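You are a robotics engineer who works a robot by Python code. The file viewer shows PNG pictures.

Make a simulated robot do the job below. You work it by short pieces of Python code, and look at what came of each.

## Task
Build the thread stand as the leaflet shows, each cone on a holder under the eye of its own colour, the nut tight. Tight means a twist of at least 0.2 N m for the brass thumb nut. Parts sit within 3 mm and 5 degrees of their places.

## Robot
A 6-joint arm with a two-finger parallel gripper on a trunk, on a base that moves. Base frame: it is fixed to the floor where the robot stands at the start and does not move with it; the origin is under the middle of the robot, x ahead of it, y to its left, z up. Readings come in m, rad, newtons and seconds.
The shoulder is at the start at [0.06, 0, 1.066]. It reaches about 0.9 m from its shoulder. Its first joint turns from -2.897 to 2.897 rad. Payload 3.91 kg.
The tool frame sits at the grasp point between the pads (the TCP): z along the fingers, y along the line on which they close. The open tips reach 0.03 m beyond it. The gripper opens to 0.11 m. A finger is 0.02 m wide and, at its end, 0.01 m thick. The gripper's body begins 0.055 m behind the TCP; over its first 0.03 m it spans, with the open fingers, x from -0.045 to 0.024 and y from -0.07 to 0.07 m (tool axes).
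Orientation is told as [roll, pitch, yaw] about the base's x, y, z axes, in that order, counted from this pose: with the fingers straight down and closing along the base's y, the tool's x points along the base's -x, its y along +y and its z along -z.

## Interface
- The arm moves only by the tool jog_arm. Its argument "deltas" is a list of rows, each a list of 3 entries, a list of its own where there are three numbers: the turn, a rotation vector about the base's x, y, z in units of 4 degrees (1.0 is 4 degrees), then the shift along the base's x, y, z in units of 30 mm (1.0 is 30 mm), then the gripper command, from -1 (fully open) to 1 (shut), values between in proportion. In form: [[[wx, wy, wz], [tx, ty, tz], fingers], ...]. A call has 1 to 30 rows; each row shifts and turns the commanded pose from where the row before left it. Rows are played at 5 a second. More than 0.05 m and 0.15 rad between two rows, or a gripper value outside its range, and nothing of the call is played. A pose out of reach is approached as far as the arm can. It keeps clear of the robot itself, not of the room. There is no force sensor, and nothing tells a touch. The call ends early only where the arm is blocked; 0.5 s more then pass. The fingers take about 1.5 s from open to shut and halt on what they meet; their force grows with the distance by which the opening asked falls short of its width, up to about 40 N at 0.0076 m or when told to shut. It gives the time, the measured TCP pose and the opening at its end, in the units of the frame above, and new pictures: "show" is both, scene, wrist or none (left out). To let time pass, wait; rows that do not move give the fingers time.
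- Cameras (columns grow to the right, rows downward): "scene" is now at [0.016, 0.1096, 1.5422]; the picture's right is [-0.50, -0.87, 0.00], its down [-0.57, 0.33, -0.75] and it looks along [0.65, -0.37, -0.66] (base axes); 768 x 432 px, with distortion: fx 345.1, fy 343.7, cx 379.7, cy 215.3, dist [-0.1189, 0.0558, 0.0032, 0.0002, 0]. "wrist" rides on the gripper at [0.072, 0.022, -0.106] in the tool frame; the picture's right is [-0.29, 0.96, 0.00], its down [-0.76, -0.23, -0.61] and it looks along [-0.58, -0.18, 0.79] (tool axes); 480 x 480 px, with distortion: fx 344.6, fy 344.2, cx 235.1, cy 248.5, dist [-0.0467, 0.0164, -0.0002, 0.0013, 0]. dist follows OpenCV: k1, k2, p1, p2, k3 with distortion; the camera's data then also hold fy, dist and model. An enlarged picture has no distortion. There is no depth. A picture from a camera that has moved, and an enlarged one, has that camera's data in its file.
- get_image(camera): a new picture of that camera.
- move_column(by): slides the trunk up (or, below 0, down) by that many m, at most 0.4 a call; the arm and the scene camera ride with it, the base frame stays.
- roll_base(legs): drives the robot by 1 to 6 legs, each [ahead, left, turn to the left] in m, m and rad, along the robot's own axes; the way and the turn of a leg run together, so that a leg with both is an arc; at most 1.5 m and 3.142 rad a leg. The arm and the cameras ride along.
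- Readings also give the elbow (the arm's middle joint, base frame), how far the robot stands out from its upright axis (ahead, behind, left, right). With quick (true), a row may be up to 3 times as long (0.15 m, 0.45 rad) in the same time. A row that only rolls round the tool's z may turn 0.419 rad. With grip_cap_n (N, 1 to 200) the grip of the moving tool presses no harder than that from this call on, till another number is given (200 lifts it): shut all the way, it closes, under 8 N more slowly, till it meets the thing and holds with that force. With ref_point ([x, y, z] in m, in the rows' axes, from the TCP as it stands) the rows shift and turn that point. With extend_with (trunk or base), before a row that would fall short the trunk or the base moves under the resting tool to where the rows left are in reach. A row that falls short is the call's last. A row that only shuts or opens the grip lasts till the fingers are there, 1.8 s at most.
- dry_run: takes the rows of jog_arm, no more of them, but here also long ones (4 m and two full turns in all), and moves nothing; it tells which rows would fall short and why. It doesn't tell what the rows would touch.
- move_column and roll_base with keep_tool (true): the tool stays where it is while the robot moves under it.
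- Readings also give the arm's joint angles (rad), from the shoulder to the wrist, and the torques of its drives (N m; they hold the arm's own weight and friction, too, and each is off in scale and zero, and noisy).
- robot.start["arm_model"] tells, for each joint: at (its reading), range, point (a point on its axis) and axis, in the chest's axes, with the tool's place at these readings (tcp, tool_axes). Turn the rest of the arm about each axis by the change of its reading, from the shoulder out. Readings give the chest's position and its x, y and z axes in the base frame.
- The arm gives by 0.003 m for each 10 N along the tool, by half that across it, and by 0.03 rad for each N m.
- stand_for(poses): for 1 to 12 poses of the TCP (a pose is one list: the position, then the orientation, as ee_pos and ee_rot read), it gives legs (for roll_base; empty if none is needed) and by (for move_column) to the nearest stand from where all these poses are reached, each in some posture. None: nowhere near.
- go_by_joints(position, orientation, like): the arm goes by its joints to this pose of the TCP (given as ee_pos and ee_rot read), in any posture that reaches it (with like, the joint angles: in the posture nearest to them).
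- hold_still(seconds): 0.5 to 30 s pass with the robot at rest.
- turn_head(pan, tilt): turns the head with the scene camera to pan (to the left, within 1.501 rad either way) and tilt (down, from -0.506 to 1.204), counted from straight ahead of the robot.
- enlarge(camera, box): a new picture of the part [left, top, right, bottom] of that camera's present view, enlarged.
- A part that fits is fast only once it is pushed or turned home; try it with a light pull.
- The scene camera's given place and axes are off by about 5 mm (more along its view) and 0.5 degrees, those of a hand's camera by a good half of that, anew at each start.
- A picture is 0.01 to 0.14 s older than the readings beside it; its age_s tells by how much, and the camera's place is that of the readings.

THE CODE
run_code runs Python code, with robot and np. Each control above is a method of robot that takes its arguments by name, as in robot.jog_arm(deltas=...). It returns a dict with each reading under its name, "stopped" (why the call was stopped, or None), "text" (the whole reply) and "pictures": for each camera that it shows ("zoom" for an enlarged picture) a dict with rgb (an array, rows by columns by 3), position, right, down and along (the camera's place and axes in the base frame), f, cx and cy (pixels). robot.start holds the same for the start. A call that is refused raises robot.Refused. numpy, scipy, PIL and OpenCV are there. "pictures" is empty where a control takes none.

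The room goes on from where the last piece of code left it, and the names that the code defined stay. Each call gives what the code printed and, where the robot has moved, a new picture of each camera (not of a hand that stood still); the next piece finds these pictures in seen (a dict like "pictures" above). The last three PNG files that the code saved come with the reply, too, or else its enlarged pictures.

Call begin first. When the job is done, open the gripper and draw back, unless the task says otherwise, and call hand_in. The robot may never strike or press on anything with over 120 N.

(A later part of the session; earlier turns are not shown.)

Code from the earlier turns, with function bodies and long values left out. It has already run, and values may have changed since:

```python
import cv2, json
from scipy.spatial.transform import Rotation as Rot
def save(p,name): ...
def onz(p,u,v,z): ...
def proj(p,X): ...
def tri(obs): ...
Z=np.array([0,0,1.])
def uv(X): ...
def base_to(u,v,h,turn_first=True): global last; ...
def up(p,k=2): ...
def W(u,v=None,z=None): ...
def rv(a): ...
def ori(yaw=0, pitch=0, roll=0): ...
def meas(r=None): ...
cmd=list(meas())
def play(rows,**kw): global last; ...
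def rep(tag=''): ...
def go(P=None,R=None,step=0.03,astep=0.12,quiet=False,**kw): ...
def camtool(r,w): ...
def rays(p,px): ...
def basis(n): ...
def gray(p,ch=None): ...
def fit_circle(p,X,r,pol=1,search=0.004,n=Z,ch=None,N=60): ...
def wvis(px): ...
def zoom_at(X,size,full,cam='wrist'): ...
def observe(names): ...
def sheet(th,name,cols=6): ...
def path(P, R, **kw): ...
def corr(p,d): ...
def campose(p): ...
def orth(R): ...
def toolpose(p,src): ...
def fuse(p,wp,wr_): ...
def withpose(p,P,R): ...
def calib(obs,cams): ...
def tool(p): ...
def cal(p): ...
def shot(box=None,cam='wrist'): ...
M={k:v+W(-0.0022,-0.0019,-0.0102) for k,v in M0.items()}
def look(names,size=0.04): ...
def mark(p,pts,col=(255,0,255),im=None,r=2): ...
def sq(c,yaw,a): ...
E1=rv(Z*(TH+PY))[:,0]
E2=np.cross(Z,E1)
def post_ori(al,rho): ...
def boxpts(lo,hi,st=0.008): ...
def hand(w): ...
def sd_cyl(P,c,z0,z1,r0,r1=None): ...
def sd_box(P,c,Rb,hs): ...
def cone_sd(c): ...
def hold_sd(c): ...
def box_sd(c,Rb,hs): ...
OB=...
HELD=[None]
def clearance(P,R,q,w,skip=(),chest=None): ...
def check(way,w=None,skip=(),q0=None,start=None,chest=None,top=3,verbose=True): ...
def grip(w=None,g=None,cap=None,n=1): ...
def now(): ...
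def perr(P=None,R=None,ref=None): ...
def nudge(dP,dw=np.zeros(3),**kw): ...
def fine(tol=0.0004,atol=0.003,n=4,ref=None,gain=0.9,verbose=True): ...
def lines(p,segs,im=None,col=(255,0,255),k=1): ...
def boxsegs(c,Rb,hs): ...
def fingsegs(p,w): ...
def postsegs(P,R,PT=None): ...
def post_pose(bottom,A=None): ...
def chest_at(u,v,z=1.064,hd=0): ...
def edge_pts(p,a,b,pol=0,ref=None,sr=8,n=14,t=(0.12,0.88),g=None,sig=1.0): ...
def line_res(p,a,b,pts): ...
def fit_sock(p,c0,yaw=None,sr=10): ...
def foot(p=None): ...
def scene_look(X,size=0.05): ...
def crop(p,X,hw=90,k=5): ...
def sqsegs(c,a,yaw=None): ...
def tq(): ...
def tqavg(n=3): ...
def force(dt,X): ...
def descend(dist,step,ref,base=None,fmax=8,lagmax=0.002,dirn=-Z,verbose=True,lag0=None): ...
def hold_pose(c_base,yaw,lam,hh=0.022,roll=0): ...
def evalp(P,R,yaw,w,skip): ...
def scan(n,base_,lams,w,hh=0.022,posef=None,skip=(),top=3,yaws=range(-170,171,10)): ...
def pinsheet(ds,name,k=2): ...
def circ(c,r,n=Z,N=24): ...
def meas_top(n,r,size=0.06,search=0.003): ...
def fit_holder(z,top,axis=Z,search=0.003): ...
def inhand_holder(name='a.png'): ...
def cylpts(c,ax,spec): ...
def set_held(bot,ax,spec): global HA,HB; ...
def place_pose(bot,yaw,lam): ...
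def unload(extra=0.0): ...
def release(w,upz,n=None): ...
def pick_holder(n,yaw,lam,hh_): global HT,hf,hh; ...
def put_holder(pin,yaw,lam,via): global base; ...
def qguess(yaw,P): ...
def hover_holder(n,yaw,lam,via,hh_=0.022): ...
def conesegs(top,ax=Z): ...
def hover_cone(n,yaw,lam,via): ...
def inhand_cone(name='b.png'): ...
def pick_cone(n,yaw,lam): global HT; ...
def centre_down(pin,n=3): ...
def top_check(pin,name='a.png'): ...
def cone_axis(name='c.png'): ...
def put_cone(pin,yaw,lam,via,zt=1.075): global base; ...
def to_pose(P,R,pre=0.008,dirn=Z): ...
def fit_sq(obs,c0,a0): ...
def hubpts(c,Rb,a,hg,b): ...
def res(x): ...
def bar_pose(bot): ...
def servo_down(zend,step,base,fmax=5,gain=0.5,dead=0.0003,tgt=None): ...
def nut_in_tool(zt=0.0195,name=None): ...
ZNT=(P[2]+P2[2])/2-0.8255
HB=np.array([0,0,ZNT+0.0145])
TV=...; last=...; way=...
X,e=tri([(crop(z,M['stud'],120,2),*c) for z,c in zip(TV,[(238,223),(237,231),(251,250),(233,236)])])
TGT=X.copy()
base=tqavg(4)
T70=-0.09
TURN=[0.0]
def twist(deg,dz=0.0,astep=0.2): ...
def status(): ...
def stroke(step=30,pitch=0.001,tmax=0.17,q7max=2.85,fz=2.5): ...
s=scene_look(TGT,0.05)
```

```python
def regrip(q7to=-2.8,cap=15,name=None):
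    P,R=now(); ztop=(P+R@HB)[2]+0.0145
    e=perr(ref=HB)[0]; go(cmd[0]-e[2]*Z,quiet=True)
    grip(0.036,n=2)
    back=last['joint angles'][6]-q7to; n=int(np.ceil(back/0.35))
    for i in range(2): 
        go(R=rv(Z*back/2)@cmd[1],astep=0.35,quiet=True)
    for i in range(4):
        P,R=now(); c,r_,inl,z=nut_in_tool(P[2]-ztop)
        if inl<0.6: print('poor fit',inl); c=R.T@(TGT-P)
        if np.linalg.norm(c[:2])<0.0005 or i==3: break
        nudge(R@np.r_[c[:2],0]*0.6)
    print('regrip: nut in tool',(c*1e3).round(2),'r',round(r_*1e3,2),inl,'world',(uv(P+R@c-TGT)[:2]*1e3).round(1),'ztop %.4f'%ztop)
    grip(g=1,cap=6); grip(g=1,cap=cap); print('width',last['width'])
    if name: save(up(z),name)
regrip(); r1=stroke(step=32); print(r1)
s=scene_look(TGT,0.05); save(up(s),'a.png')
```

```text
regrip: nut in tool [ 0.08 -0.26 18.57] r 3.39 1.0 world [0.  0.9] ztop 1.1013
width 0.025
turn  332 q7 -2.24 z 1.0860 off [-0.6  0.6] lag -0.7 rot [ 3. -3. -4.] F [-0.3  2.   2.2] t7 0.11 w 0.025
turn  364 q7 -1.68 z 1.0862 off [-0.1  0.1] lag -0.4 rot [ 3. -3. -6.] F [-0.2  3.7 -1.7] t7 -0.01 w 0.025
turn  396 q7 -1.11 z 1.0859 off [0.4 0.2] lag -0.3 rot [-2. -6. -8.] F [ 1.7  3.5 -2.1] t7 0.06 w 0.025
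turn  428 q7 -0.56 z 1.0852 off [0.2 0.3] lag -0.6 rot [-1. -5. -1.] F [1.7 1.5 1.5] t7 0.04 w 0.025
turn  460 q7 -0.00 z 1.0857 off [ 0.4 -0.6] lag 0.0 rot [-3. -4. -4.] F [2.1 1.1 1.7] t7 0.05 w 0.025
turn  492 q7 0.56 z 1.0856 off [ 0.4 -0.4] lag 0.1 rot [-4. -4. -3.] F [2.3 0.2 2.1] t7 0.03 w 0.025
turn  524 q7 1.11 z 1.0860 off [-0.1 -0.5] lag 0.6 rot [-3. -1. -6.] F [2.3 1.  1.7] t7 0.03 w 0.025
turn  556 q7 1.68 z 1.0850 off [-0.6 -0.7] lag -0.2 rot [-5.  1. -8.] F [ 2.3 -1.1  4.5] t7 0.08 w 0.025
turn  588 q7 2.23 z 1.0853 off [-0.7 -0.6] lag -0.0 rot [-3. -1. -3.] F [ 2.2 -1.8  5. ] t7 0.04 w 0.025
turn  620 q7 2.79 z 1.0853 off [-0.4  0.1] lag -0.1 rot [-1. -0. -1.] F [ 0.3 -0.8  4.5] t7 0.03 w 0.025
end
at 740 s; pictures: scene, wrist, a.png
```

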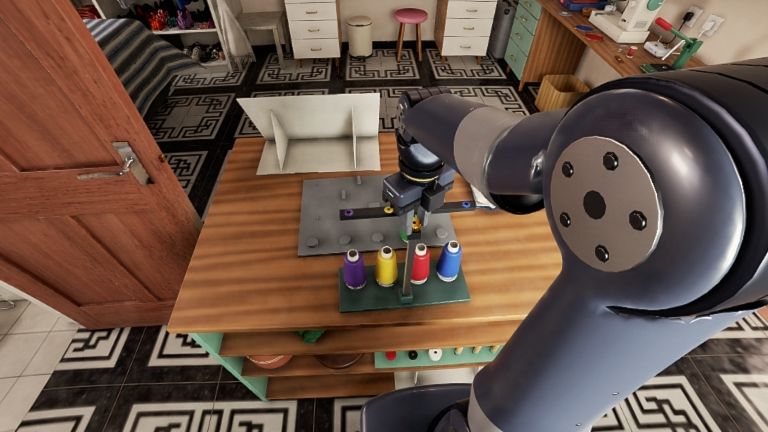

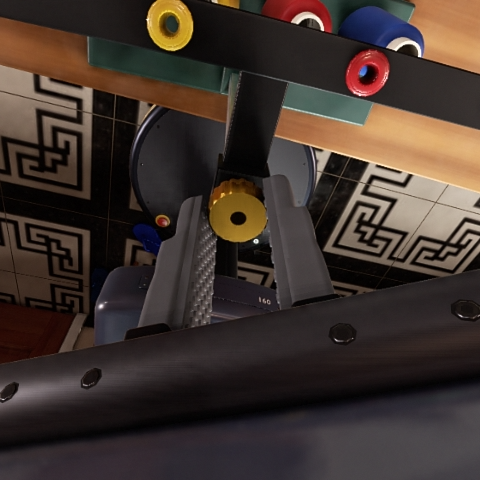

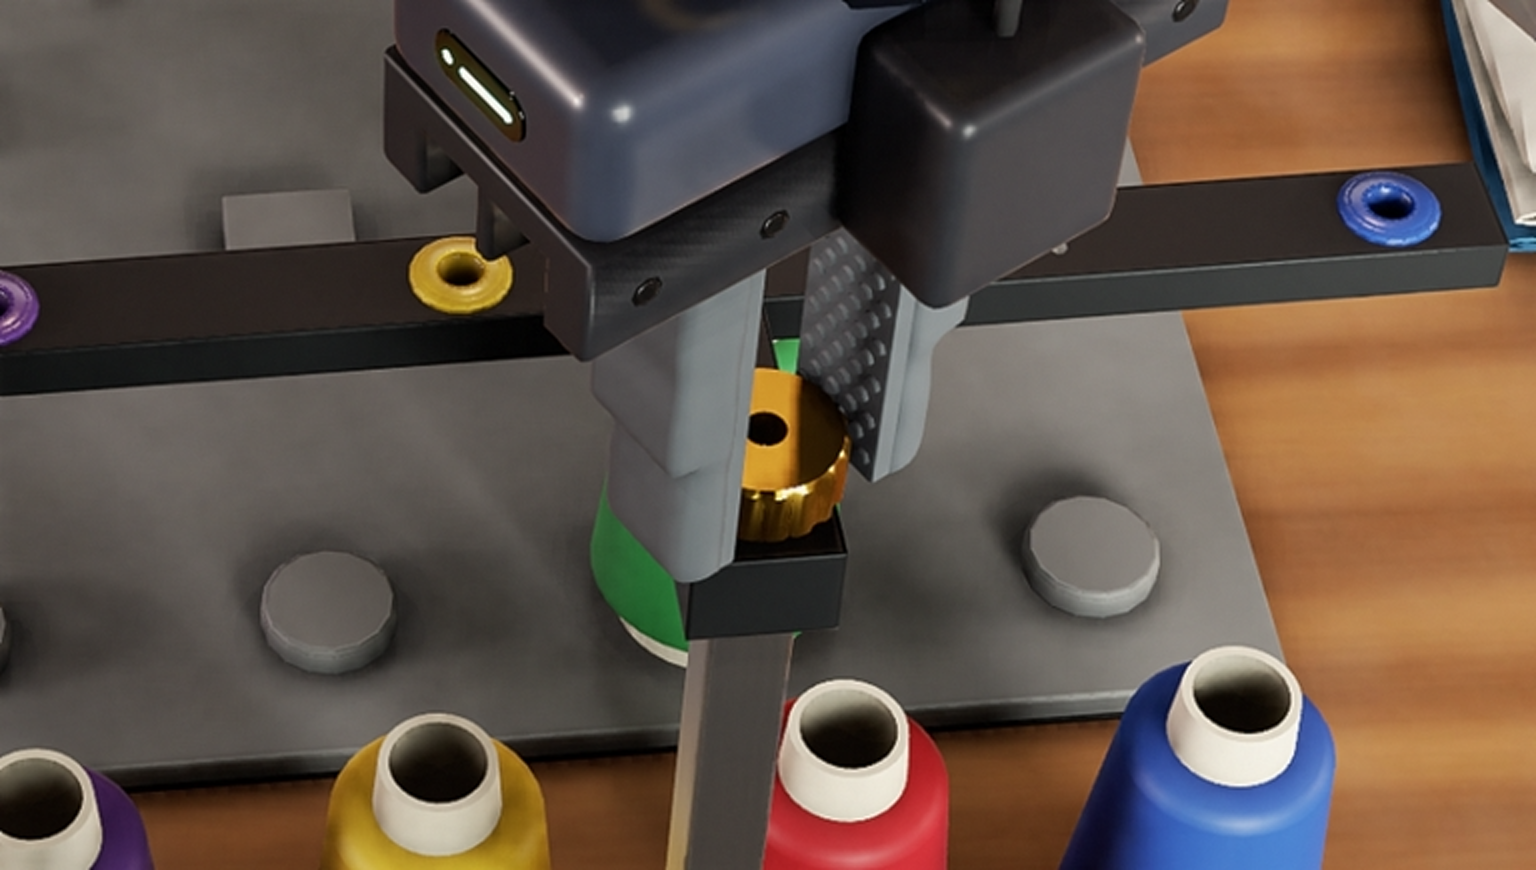

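```python
def regrip(q7to=-2.8,cap=15,name=None):
    ztop=max(1.1022-TURN[0]/360*0.001,1.0982)
    e=perr(ref=HB)[0]; go(cmd[0]-e[2]*Z,quiet=True)
    grip(0.036,n=2)
    back=last['joint angles'][6]-q7to
    for i in range(2): go(R=rv(Z*back/2)@cmd[1],astep=0.35,quiet=True)
    P,R=now(); go(cmd[0]+(ztop+ZNT-P[2])*Z,quiet=True)
    for i in range(4):
        P,R=now(); c,r_,inl,z=nut_in_tool(P[2]-ztop)
        if inl<0.6: print('poor fit',inl); c=R.T@(TGT-P)
        if np.linalg.norm(c[:2])<0.0005 or i==3: break
        nudge(R@np.r_[c[:2],0]*0.6)
    print('regrip: nut in tool',(c*1e3).round(2),'r',round(r_*1e3,2),inl,'world',(uv(P+R@c-TGT)[:2]*1e3).round(1),'ztop %.4f'%ztop)
    grip(g=1,cap=6); grip(g=1,cap=cap); print('width',last['width'])
    if name: save(up(z),name)
for k in range(2):
    regrip(); r1=stroke(step=20,fz=2); print(r1)
    if r1!='end': break
s=scene_look(TGT,0.05); save(up(s),'a.png')
```

```text
regrip: nut in tool [ 0.32 -0.25 18.99] r 3.4 1.0 world [0.  0.3] ztop 1.1005
width 0.0246
turn  640 q7 -2.46 z 1.0849 off [-0.4  0.2] lag -1.1 rot [ 6. -0. -5.] F [-0.8  1.4  1.6] t7 0.01 w 0.0246
turn  660 q7 -2.10 z 1.0848 off [-0.5  0.9] lag -1.1 rot [ 5. -5. -7.] F [1.9 1.4 1.5] t7 0.02 w 0.0246
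turn  680 q7 -1.75 z 1.0849 off [-0.3  0.2] lag -1.0 rot [ 6. -7. -9.] F [2.5 3.2 1.3] t7 0.02 w 0.0246
turn  700 q7 -1.40 z 1.0847 off [0.2 0.5] lag -1.0 rot [-3. -4. -6.] F [1.9 1.1 1.3] t7 0.09 w 0.0245
turn  720 q7 -1.05 z 1.0851 off [0.1 0.2] lag -0.5 rot [-1. -8. -6.] F [2.2 2.  2. ] t7 0.03 w 0.0246
turn  740 q7 -0.70 z 1.0847 off [ 0.1 -0.9] lag -0.8 rot [-3. -3. -9.] F [0.6 1.5 1.3] t7 0.08 w 0.0237
turn  760 q7 -0.36 z 1.0849 off [-0.9 -0.4] lag -0.6 rot [-3. -1. -4.] F [1.5 1.3 2. ] t7 -0.11 w 0.0237
turn  780 q7 -0.01 z 1.0848 off [-0.7 -0.2] lag -0.5 rot [-4.  0. -5.] F [0.3 1.  1.9] t7 0.03 w 0.0237
turn  800 q7 0.34 z 1.0849 off [-0.2 -0.6] lag -0.4 rot [-3.  2. -3.] F [-0.3  0.3  1.6] t7 -0.05 w 0.0237
turn  820 q7 0.69 z 1.0841 off [-1.6 -0.2] lag -1.2 rot [-1.  3. -8.] F [1.6 1.4 2. ] t7 -0.05 w 0.0237
turn  840 q7 1.04 z 1.0842 off [-1.  -0.1] lag -1.0 rot [ 0.  2. -9.] F [1.2 1.2 0.1] t7 -0.05 w 0.0237
turn  860 q7 1.38 z 1.0845 off [-0.3  0.1] lag -0.5 rot [ 3.  2. -7.] F [1.3 3.5 1.2] t7 -0.01 w 0.0237
turn  880 q7 1.74 z 1.0844 off [-0.3 -0. ] lag -0.5 rot [-1.  1. -5.] F [1.7 2.2 1.5] t7 0.05 w 0.0237
turn  900 q7 2.09 z 1.0841 off [-0.8 -0.1] lag -0.7 rot [ 1.  0. -8.] F [2.2 3.2 1.1] t7 0.03 w 0.0237
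turn  920 q7 2.44 z 1.0841 off [0.2 0.7] lag -0.5 rot [ 1. -2. -7.] F [2.  1.3 0.6] t7 0.07 w 0.0237
turn  940 q7 2.78 z 1.0847 off [0.4 0.6] lag 0.3 rot [ 3. -3. -1.] F [4.1 0.7 2.1] t7 -0.01 w 0.0237
end
regrip: nut in tool [ 0.11  0.42 20.19] r 3.41 1.0 world [-0.4  0.7] ztop 1.0996
width 0.0235
turn  960 q7 -2.45 z 1.0849 off [-0.9  0.5] lag -0.8 rot [ 5. -0. -7.] F [1.7 0.8 1.9] t7 0.04 w 0.0235
turn  980 q7 -2.09 z 1.0848 off [-0.4  1.1] lag -0.8 rot [ 5. -5. -9.] F [2.7 0.9 1.7] t7 0.02 w 0.0235
turn 1000 q7 -1.75 z 1.0847 off [-0.6  0.6] lag -0.8 rot [ 4. -7. -5.] F [ 2.5  0.9 -0.6] t7 0.05 w 0.0235
turn 1020 q7 -1.40 z 1.0851 off [0.  0.9] lag -0.1 rot [ 3. -4. -1.] F [ 2.5  0.9 -0.8] t7 0.09 w 0.0235
turn 1040 q7 -1.04 z 1.0848 off [0.  0.5] lag -0.2 rot [ 0. -7. -5.] F [4.3 0.8 2.6] t7 -0.04 w 0.0235
turn 1060 q7 -0.69 z 1.0845 off [-0.   0.4] lag -0.5 rot [-1. -6. -8.] F [4.2 0.9 1.9] t7 0.02 w 0.0235
turn 1080 q7 -0.35 z 1.0850 off [0.3 0.2] lag 0.1 rot [-2. -4. -2.] F [4.6 0.6 1.3] t7 0.04 w 0.0235
turn 1100 q7 0.00 z 1.0843 off [ 0.3 -0. ] lag -0.5 rot [-3. -3. -6.] F [4.9 0.3 1.6] t7 -0.07 w 0.0235
turn 1120 q7 0.35 z 1.0842 off [ 0.5 -0.2] lag -0.5 rot [-4. -3. -8.] F [4.4 0.5 1.4] t7 0.10 w 0.0235
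turn 1140 q7 0.70 z 1.0845 off [ 0.3 -0.2] lag -0.1 rot [-6. -4. -4.] F [ 4.5 -1.8  1.7] t7 0.04 w 0.0235
turn 1160 q7 1.06 z 1.0844 off [ 0.4 -0.8] lag -0.1 rot [-8. -5. -7.] F [ 4.  -2.2  1.9] t7 0.00 w 0.0235
turn 1180 q7 1.40 z 1.0844 off [ 0.  -0.9] lag -0.1 rot [-6. -2. -4.] F [ 3.9 -2.2  2.5] t7 0.02 w 0.0235
turn 1200 q7 1.75 z 1.0841 off [-0.  -0.1] lag -0.3 rot [-7.  0. -5.] F [ 2.  -4.2  2.3] t7 0.02 w 0.0235
turn 1220 q7 2.10 z 1.0842 off [-0.2 -0.4] lag -0.2 rot [-3. -2. -5.] F [ 2.3 -2.4  2. ] t7 0.04 w 0.0235
turn 1240 q7 2.44 z 1.0842 off [-0.5 -0.7] lag -0.1 rot [-2. -0. -4.] F [ 1.8 -1.9  1.6] t7 0.02 w 0.0235
turn 1260 q7 2.79 z 1.0845 off [-0.9 -0. ] lag 0.2 rot [ 0. -3. -3.] F [ 2.1 -1.1  2. ] t7 0.08 w 0.0235
end
at 783 s; pictures: scene, wrist, a.png
```

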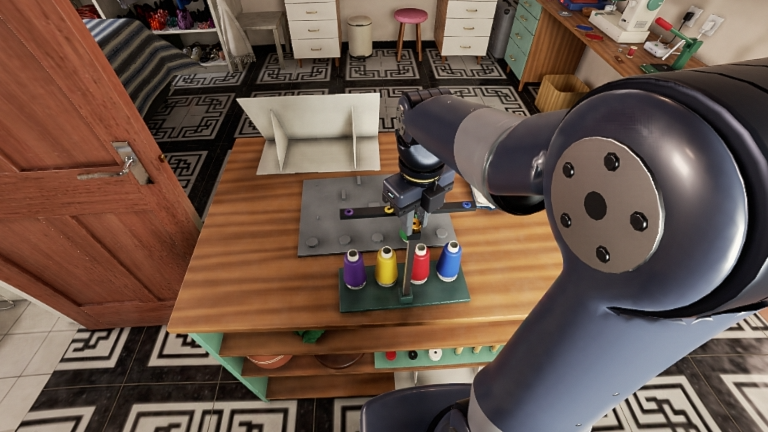

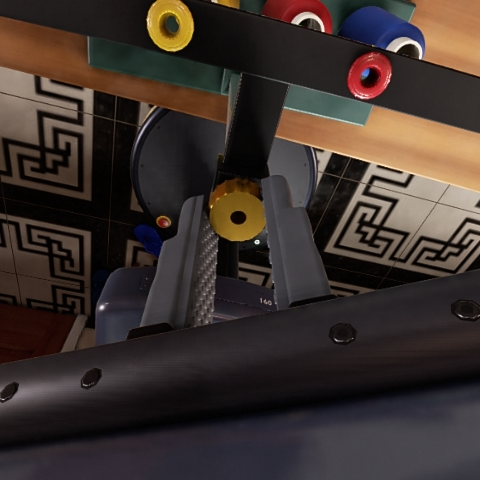

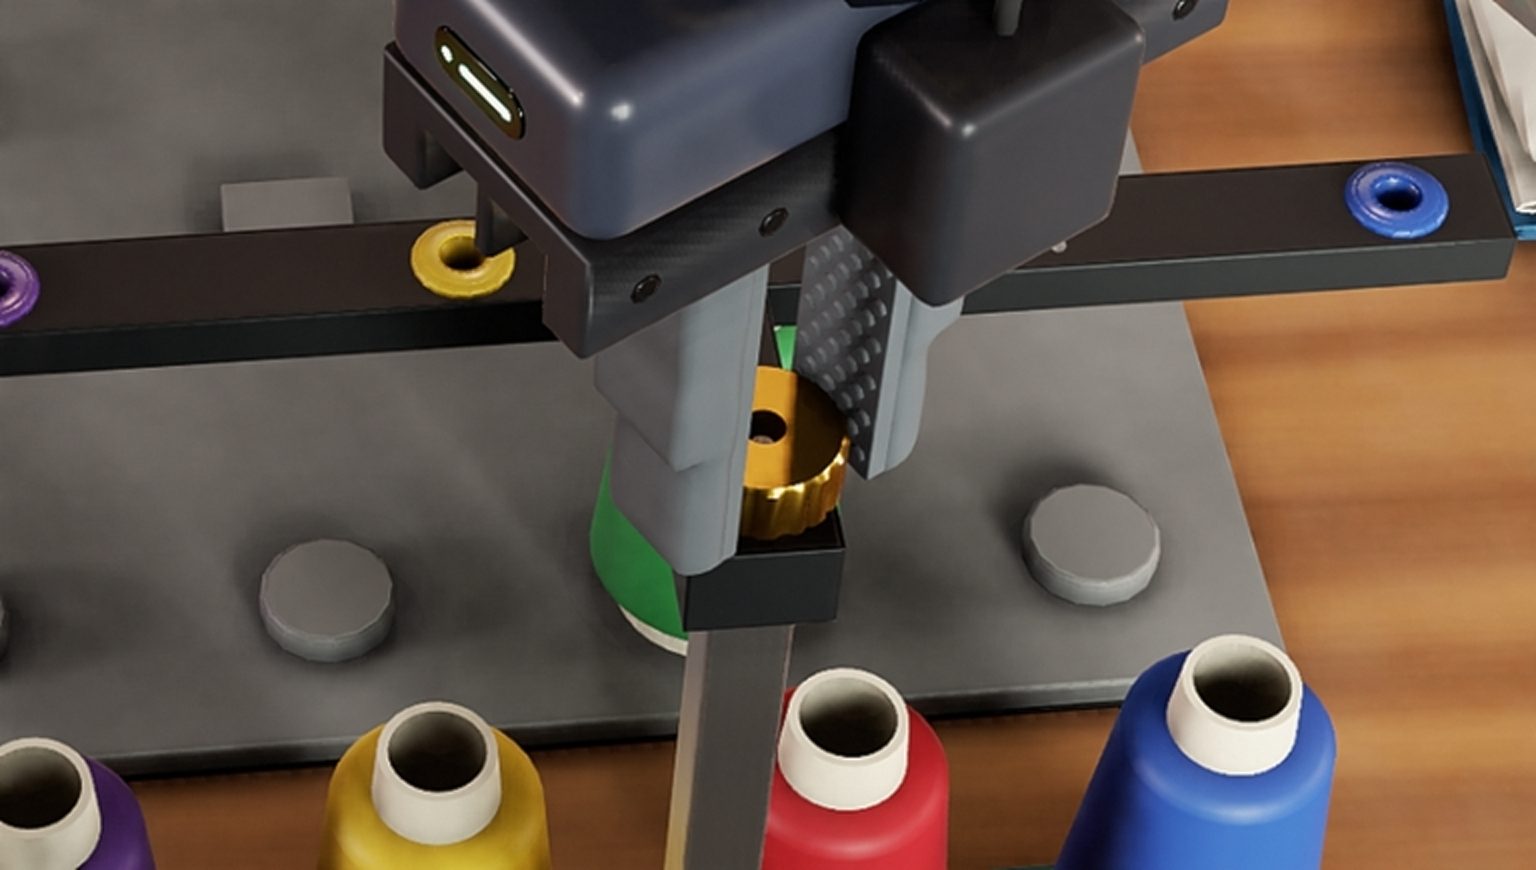

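```python
regrip(); r1=stroke(step=15,fz=2,tmax=0.16); print(r1)
s=scene_look(TGT,0.05); save(up(s),'a.png')
```

```text
regrip: nut in tool [-0.38 -0.11 19.16] r 3.4 1.0 world [-0.3  0.5] ztop 1.0987
width 0.0241
turn 1275 q7 -2.54 z 1.0833 off [-0.8  0.4] lag 0.2 rot [ 5.  2. -8.] F [-0.4  1.8  1.7] t7 0.02 w 0.0239
turn 1290 q7 -2.29 z 1.0829 off [-0.5  1.3] lag -0.2 rot [ 5.  2. -3.] F [-0.8  2.   1.7] t7 -0.05 w 0.0239
turn 1305 q7 -2.02 z 1.0831 off [-0.2  0.7] lag 0.2 rot [ 4. -1. -2.] F [1.7 1.2 2.2] t7 0.08 w 0.0239
turn 1320 q7 -1.75 z 1.0835 off [-0.5  0.7] lag 0.6 rot [ 4. -2. -7.] F [ 2.1  1.3 -0.2] t7 0.05 w 0.0239
turn 1335 q7 -1.50 z 1.0834 off [-0.3  0.6] lag 0.7 rot [ 3. -4. -1.] F [ 2.5  1.5 -0.2] t7 0.04 w 0.0239
turn 1350 q7 -1.23 z 1.0833 off [0. 1.] lag 0.8 rot [ 1. -8.  1.] F [4.1 1.4 1.4] t7 0.01 w 0.0239
turn 1365 q7 -0.97 z 1.0830 off [0.7 0.7] lag 0.6 rot [-1. -8. -2.] F [3.  1.2 2.3] t7 0.04 w 0.0239
turn 1380 q7 -0.70 z 1.0829 off [0.5 0.6] lag 0.5 rot [-2. -8. -6.] F [4.  0.8 2.1] t7 -0.02 w 0.0239
turn 1395 q7 -0.44 z 1.0827 off [0.3 0.2] lag 0.3 rot [-2. -7. -3.] F [4.6 0.6 1.3] t7 0.05 w 0.0239
turn 1410 q7 -0.18 z 1.0827 off [ 0.9 -0.1] lag 0.4 rot [-3. -5. -5.] F [4.5 0.5 1.6] t7 0.09 w 0.0239
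turn 1425 q7 0.08 z 1.0826 off [1.3 0.2] lag 0.4 rot [-4. -3. -3.] F [4.4 0.4 4. ] t7 0.08 w 0.0239
turn 1440 q7 0.35 z 1.0828 off [0.7 0.1] lag 0.5 rot [-5. -2. -5.] F [ 4.3 -1.8  2.1] t7 0.06 w 0.0239
turn 1455 q7 0.61 z 1.0823 off [ 0.9 -0.3] lag -0.0 rot [-7. -0. -1.] F [ 4.4 -2.3  1.9] t7 0.15 w 0.0239
turn 1470 q7 0.86 z 1.0822 off [-0.1 -0.3] lag -0.0 rot [-5.  0.  1.] F [ 4.  -2.6  1.6] t7 0.17 w 0.0237
torque
at 802 s; pictures: scene, wrist, a.png
```

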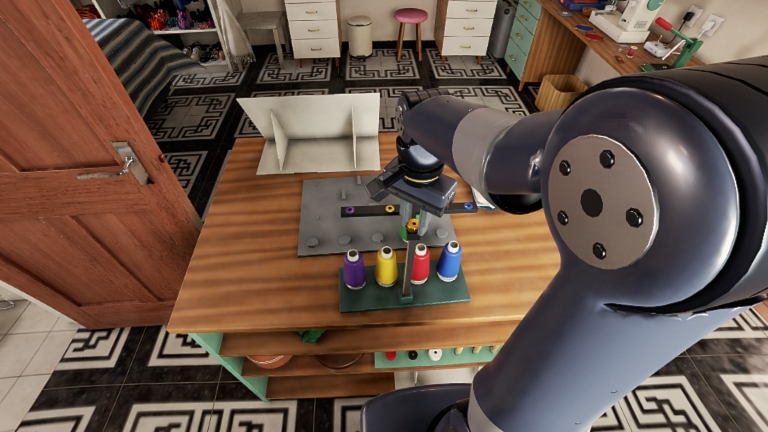

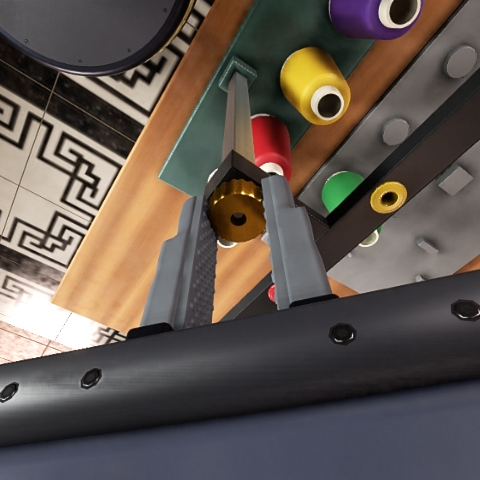

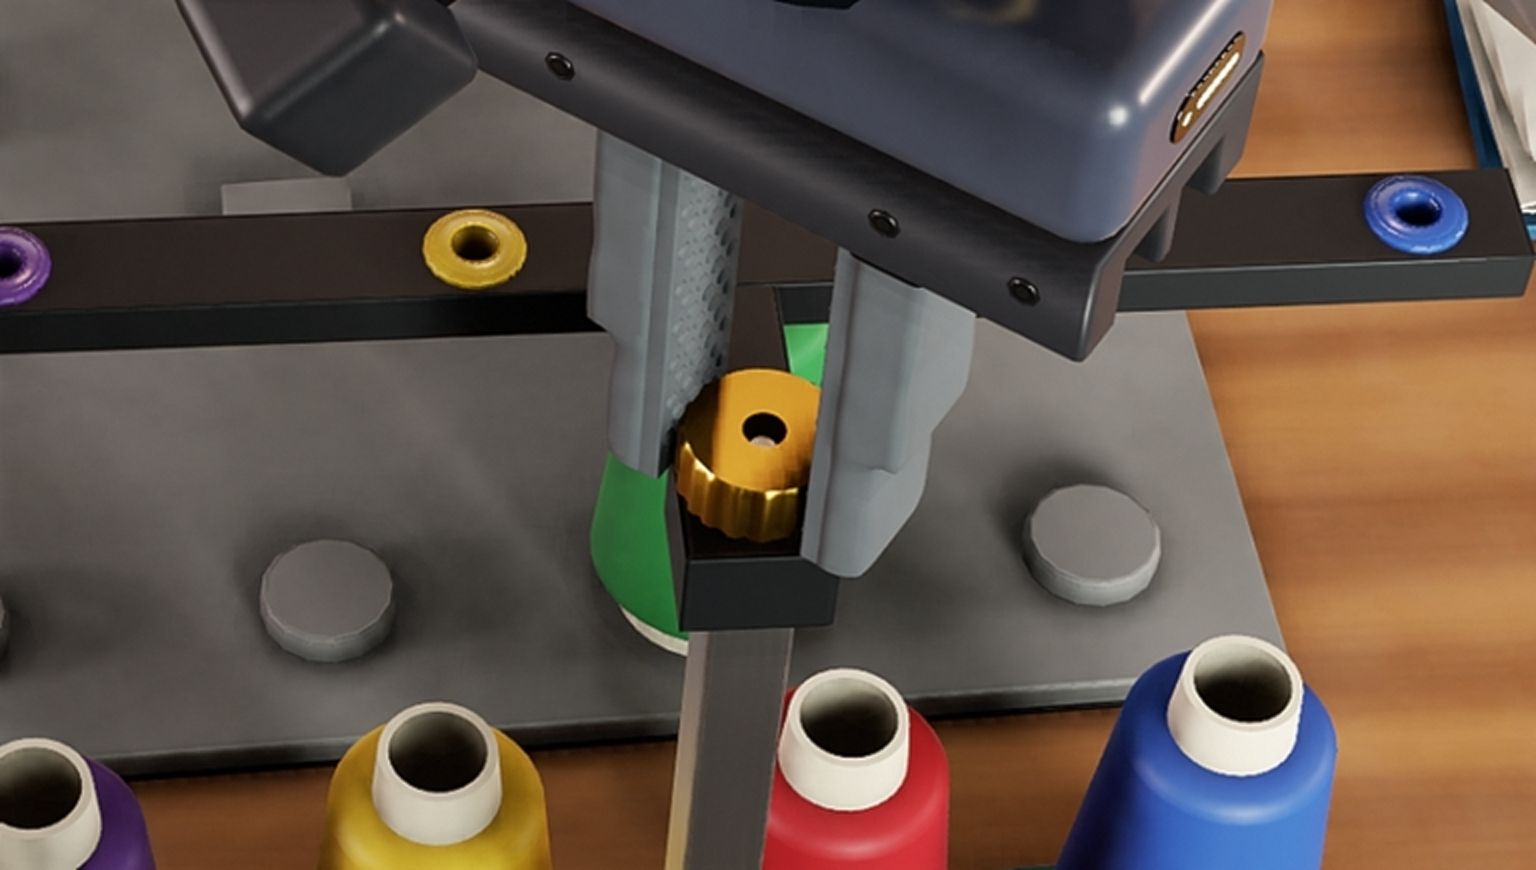

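```python
print(now())
status()
```

```text
(array([ 0.51079397, -0.0911039 ,  1.11661557]), array([[-0.92054519,  0.39063459,  0.00107926],
       [ 0.39062517,  0.92053662, -0.00493108],
       [-0.00291975, -0.0041177 , -0.99998726]]))
turn 1470 q7 0.86 z 1.0822 off [-0.1 -0.3] lag -0.0 rot [-5.  0.  1.] F [ 4.  -2.6  1.6] t7 0.17 w 0.0237
at 802 s; pictures: none, as the robot has not moved
```

```python
print(grip(g=1,cap=30))
print('t7',(tqavg(5)[5]-T70).round(3))
for i in range(3):
    twist(4)
    status(); t=tqavg(5)[5]-T70; print('   avg t7 %.3f'%t)
    if t>0.33: break
```

```text
0.0233
t7 0.104
turn 1474 q7 0.93 z 1.0827 off [-0.8 -0.4] lag 0.4 rot [-5. -2.  4.] F [ 4.2 -2.5  2.7] t7 0.23 w 0.0233
   avg t7 0.136
turn 1478 q7 1.01 z 1.0827 off [-0.3 -0.7] lag 0.4 rot [-7. -1. -1.] F [ 4.4 -2.5  1.4] t7 0.20 w 0.0233
   avg t7 0.158
turn 1482 q7 1.07 z 1.0826 off [-0.1 -0.3] lag 0.4 rot [-6. -2.  3.] F [ 4.2 -2.4  1.9] t7 0.20 w 0.0233
   avg t7 0.130
at 809 s; pictures: scene, wrist
```

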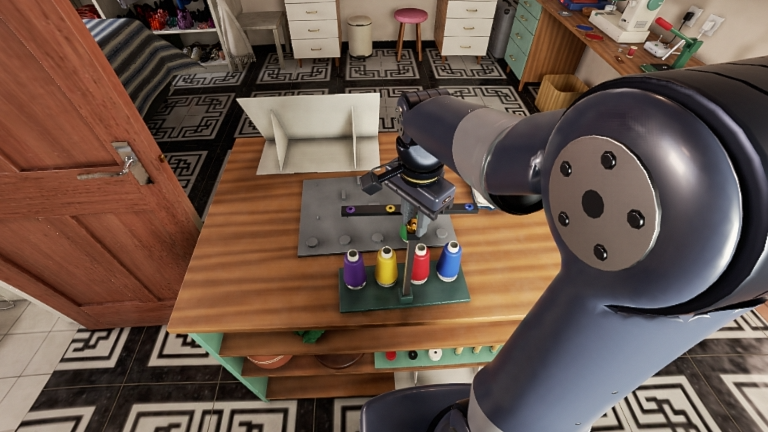

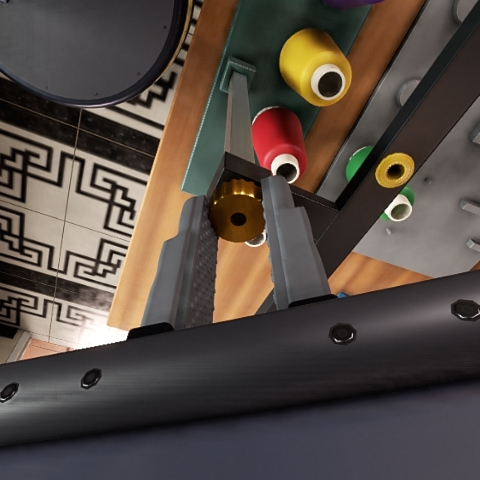

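```python
print({k:(uv(v).round(4) if np.shape(v)==(3,) else v) for k,v in M.items()})
```

```text
{'P1': array([ 0.5241, -0.1015,  0.8702]), 'P2': array([ 0.528 , -0.1788,  0.8702]), 'P3': array([ 0.532 , -0.2565,  0.8701]), 'P4': array([ 0.5359, -0.3341,  0.8701]), 'B1': array([ 0.5258, -0.1018,  0.8167]), 'B2': array([ 0.5295, -0.1795,  0.8162]), 'B3': array([ 0.5332, -0.257 ,  0.816 ]), 'B4': array([ 0.5369, -0.3346,  0.8158]), 'sock': array([ 0.4703, -0.2208,  0.8432]), 'H1': array([ 0.838 , -0.013 ,  0.8609]), 'H2': array([ 0.8362, -0.1967,  0.8609]), 'H3': array([ 0.7942, -0.3318,  0.8609]), 'H4': array([ 0.7245, -0.2555,  0.8609]), 'nut': array([ 0.7971, -0.2703,  0.8251]), 'Cr': array([0.6495, 0.0181, 0.9259]), 'Cb': array([ 0.6529, -0.0715,  0.9259]), 'Cp': array([ 0.6571, -0.1625,  0.9259]), 'Cg': array([ 0.6622, -0.2524,  0.9259]), 'Cy': array([ 0.6648, -0.3426,  0.9259]), 'Ey': array([ 0.7114, -0.1205,  0.825 ]), 'Ep': array([ 0.7112, -0.1984,  0.825 ]), 'Er': array([ 0.7113, -0.0428,  0.8251]), 'Eb': array([0.7117, 0.0347, 0.8257]), 'hub': array([ 0.7657, -0.0818,  0.8513]), 'postF': array([ 0.9029, -0.3311,  0.8364]), 'postN': array([ 0.8909, -0.3318,  0.8362]), 'shF': array([ 0.8923, -0.0839,  0.8371]), 'shN': array([ 0.8802, -0.0844,  0.8367]), 'stud': array([ 0.4699, -0.2206,  1.0958]), 'trayNR': array([ 0.6316, -0.3824,  0.8096]), 'trayFL': array([0.9095, 0.0665, 0.8108]), 'trayNL': array([0.612 , 0.0537, 0.8116]), 'trayFR': array([ 0.9276, -0.37  ,  0.8101]), 'pb': array([ 0.8969, -0.3315,  0.8363]), 'ps': array([ 0.8863, -0.0841,  0.8369]), 'pm': array([ 0.8907, -0.1708,  0.837 ]), 'spig': array([ 0.4699, -0.2206,  1.0836]), 'shl': array([ 0.4699, -0.2206,  1.0658])}
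at 809 s; pictures: none, as the robot has not moved
```

```python
POST=TGT*[1,1,0]
EYE={k:POST+0.060*E1+s*E2+1.0765*Z for k,s in (('P1',0.1166),('P2',0.039),('P3',-0.039),('P4',-0.1166))}
def bar_yaw(X,k):
    a=(EYE[k]-POST)[:2]; b=(X-POST)[:2]
    return np.degrees(np.arctan2(a[0]*b[1]-a[1]*b[0],a@b))
full=shot()
z=zoom_at(EYE['P2'],0.06,full)
save(lines(z,circ(EYE['P2'],0.0085)+circ(EYE['P2'],0.003),k=2),'a.png')
s=scene_look(POST+0.06*E1+1.0*Z,0.42)
segs=[]
for k in EYE: segs+=circ(EYE[k],0.0085)+circ(M[k]*[1,1,0]+0.9342*Z,0.0094)
save(lines(s,segs,k=2),'b.png')
top_check('P2','c.png')
```

```text
P2 cone top off mm [0.54 1.3  0.  ] r 9.44 1.0
at 809 s; pictures: a.png, b.png, c.png
```

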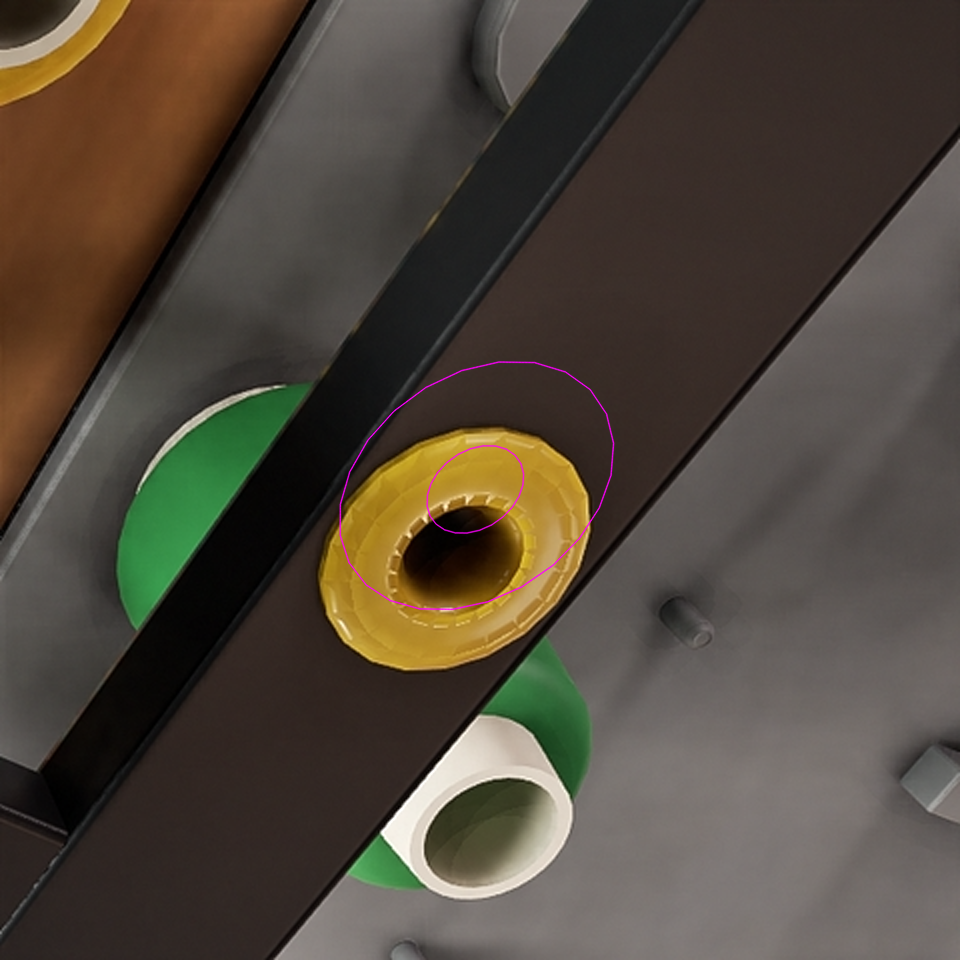

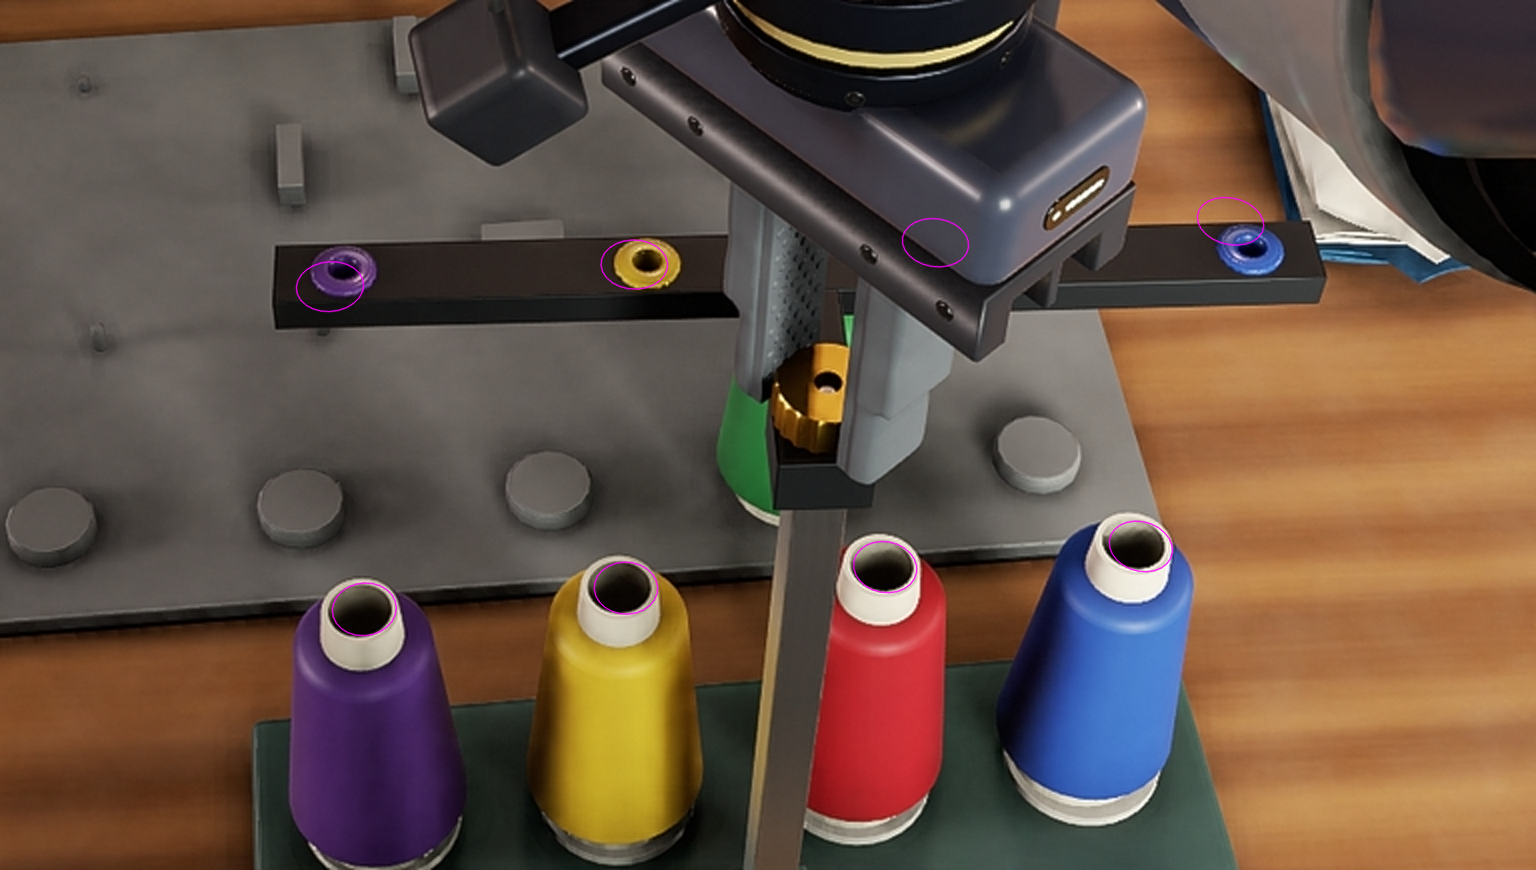

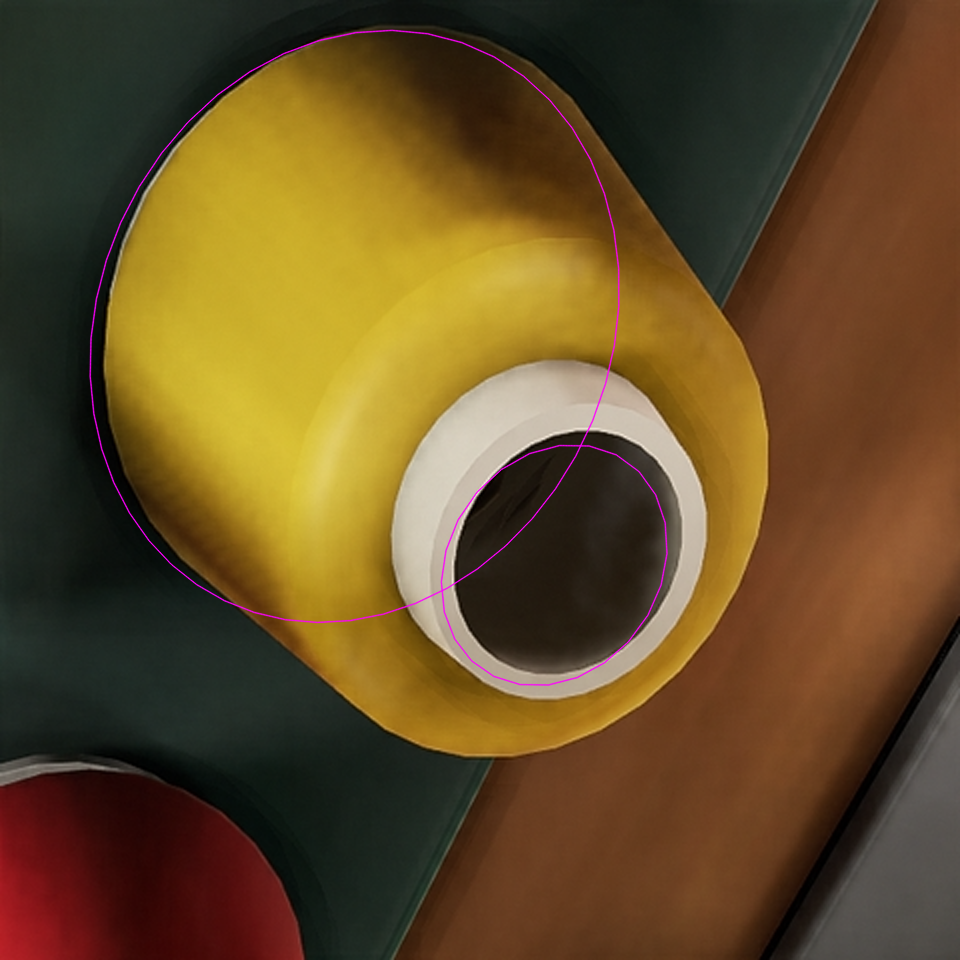

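```python
from scipy import ndimage as ndi
HUE={'P1':(125,155),'P2':(15,35),'P3':(170,186),'P4':(100,122)}
def eye_px(p,k,X,rad=0.022):
    hsv=cv2.cvtColor(p['rgb'],cv2.COLOR_RGB2HSV).astype(int); h=hsv[...,0]; lo,hi=HUE[k]
    m=(((h>=lo)&(h<=hi))|((h+180>=lo)&(h+180<=hi)))&(hsv[...,1]>110)&(hsv[...,2]>45)
    c=proj(p,X)[0]; d=(X-p['position'])@p['along']; yy,xx=np.mgrid[:m.shape[0],:m.shape[1]]
    m&=np.hypot(xx-c[0],yy-c[1])<rad*p['f']/d
    m=ndi.binary_fill_holes(ndi.binary_closing(m,iterations=2)); l,n=ndi.label(m)
    if n==0: return None
    a=ndi.sum(m,l,range(1,n+1)); j=a.argmax()+1; cy,cx=ndi.center_of_mass(l==j)
    return np.array([cx,cy]),a.max()
def bar_scene(keys=('P1','P4'),name=None):
    s=scene_look(POST+0.06*E1+1.0765*Z,0.32); out={}
    for k in keys:
        r=eye_px(s,k,EYE[k])
        if r is not None: out[k]=onz(s,*r[0],1.0765); print('   ',k,(np.array([(out[k]-EYE[k])@E1,(out[k]-EYE[k])@E2])*1e3).round(1),'area',r[1],'yaw %.2f'%bar_yaw(out[k],k),end=';')
    if 'P1' in out and 'P4' in out:
        d=out['P1']-out['P4']; print('  line yaw %.2f len %.4f'%(np.degrees(np.arctan2(-d@E1,d@E2)),np.linalg.norm(d)),end='')
    print()
    if name:
        segs=[]
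        for k in EYE: segs+=circ(EYE[k],0.0085)
        save(lines(s,segs,k=2),name)
    return out
bar_scene()
c,r,inl,z=nut_in_tool(name='a.png'); print(c*1e3,r,inl)
s=scene_look(POST+1.085*Z,0.07); save(up(s,2),'b.png')
s=scene_look(POST+0.84*Z,0.12); save(up(s,2),'c.png')
```

```text
P1 [ 3.5 -3.5] area 822.0 yaw -2.07;    P4 [-11.5  -2.6] area 922.0 yaw -5.09;  line yaw -3.69 len 0.2328
[-0.56106986 -0.20976896 19.5       ] 0.0034147478085758496 1.0
at 809 s; pictures: a.png, b.png, c.png
```

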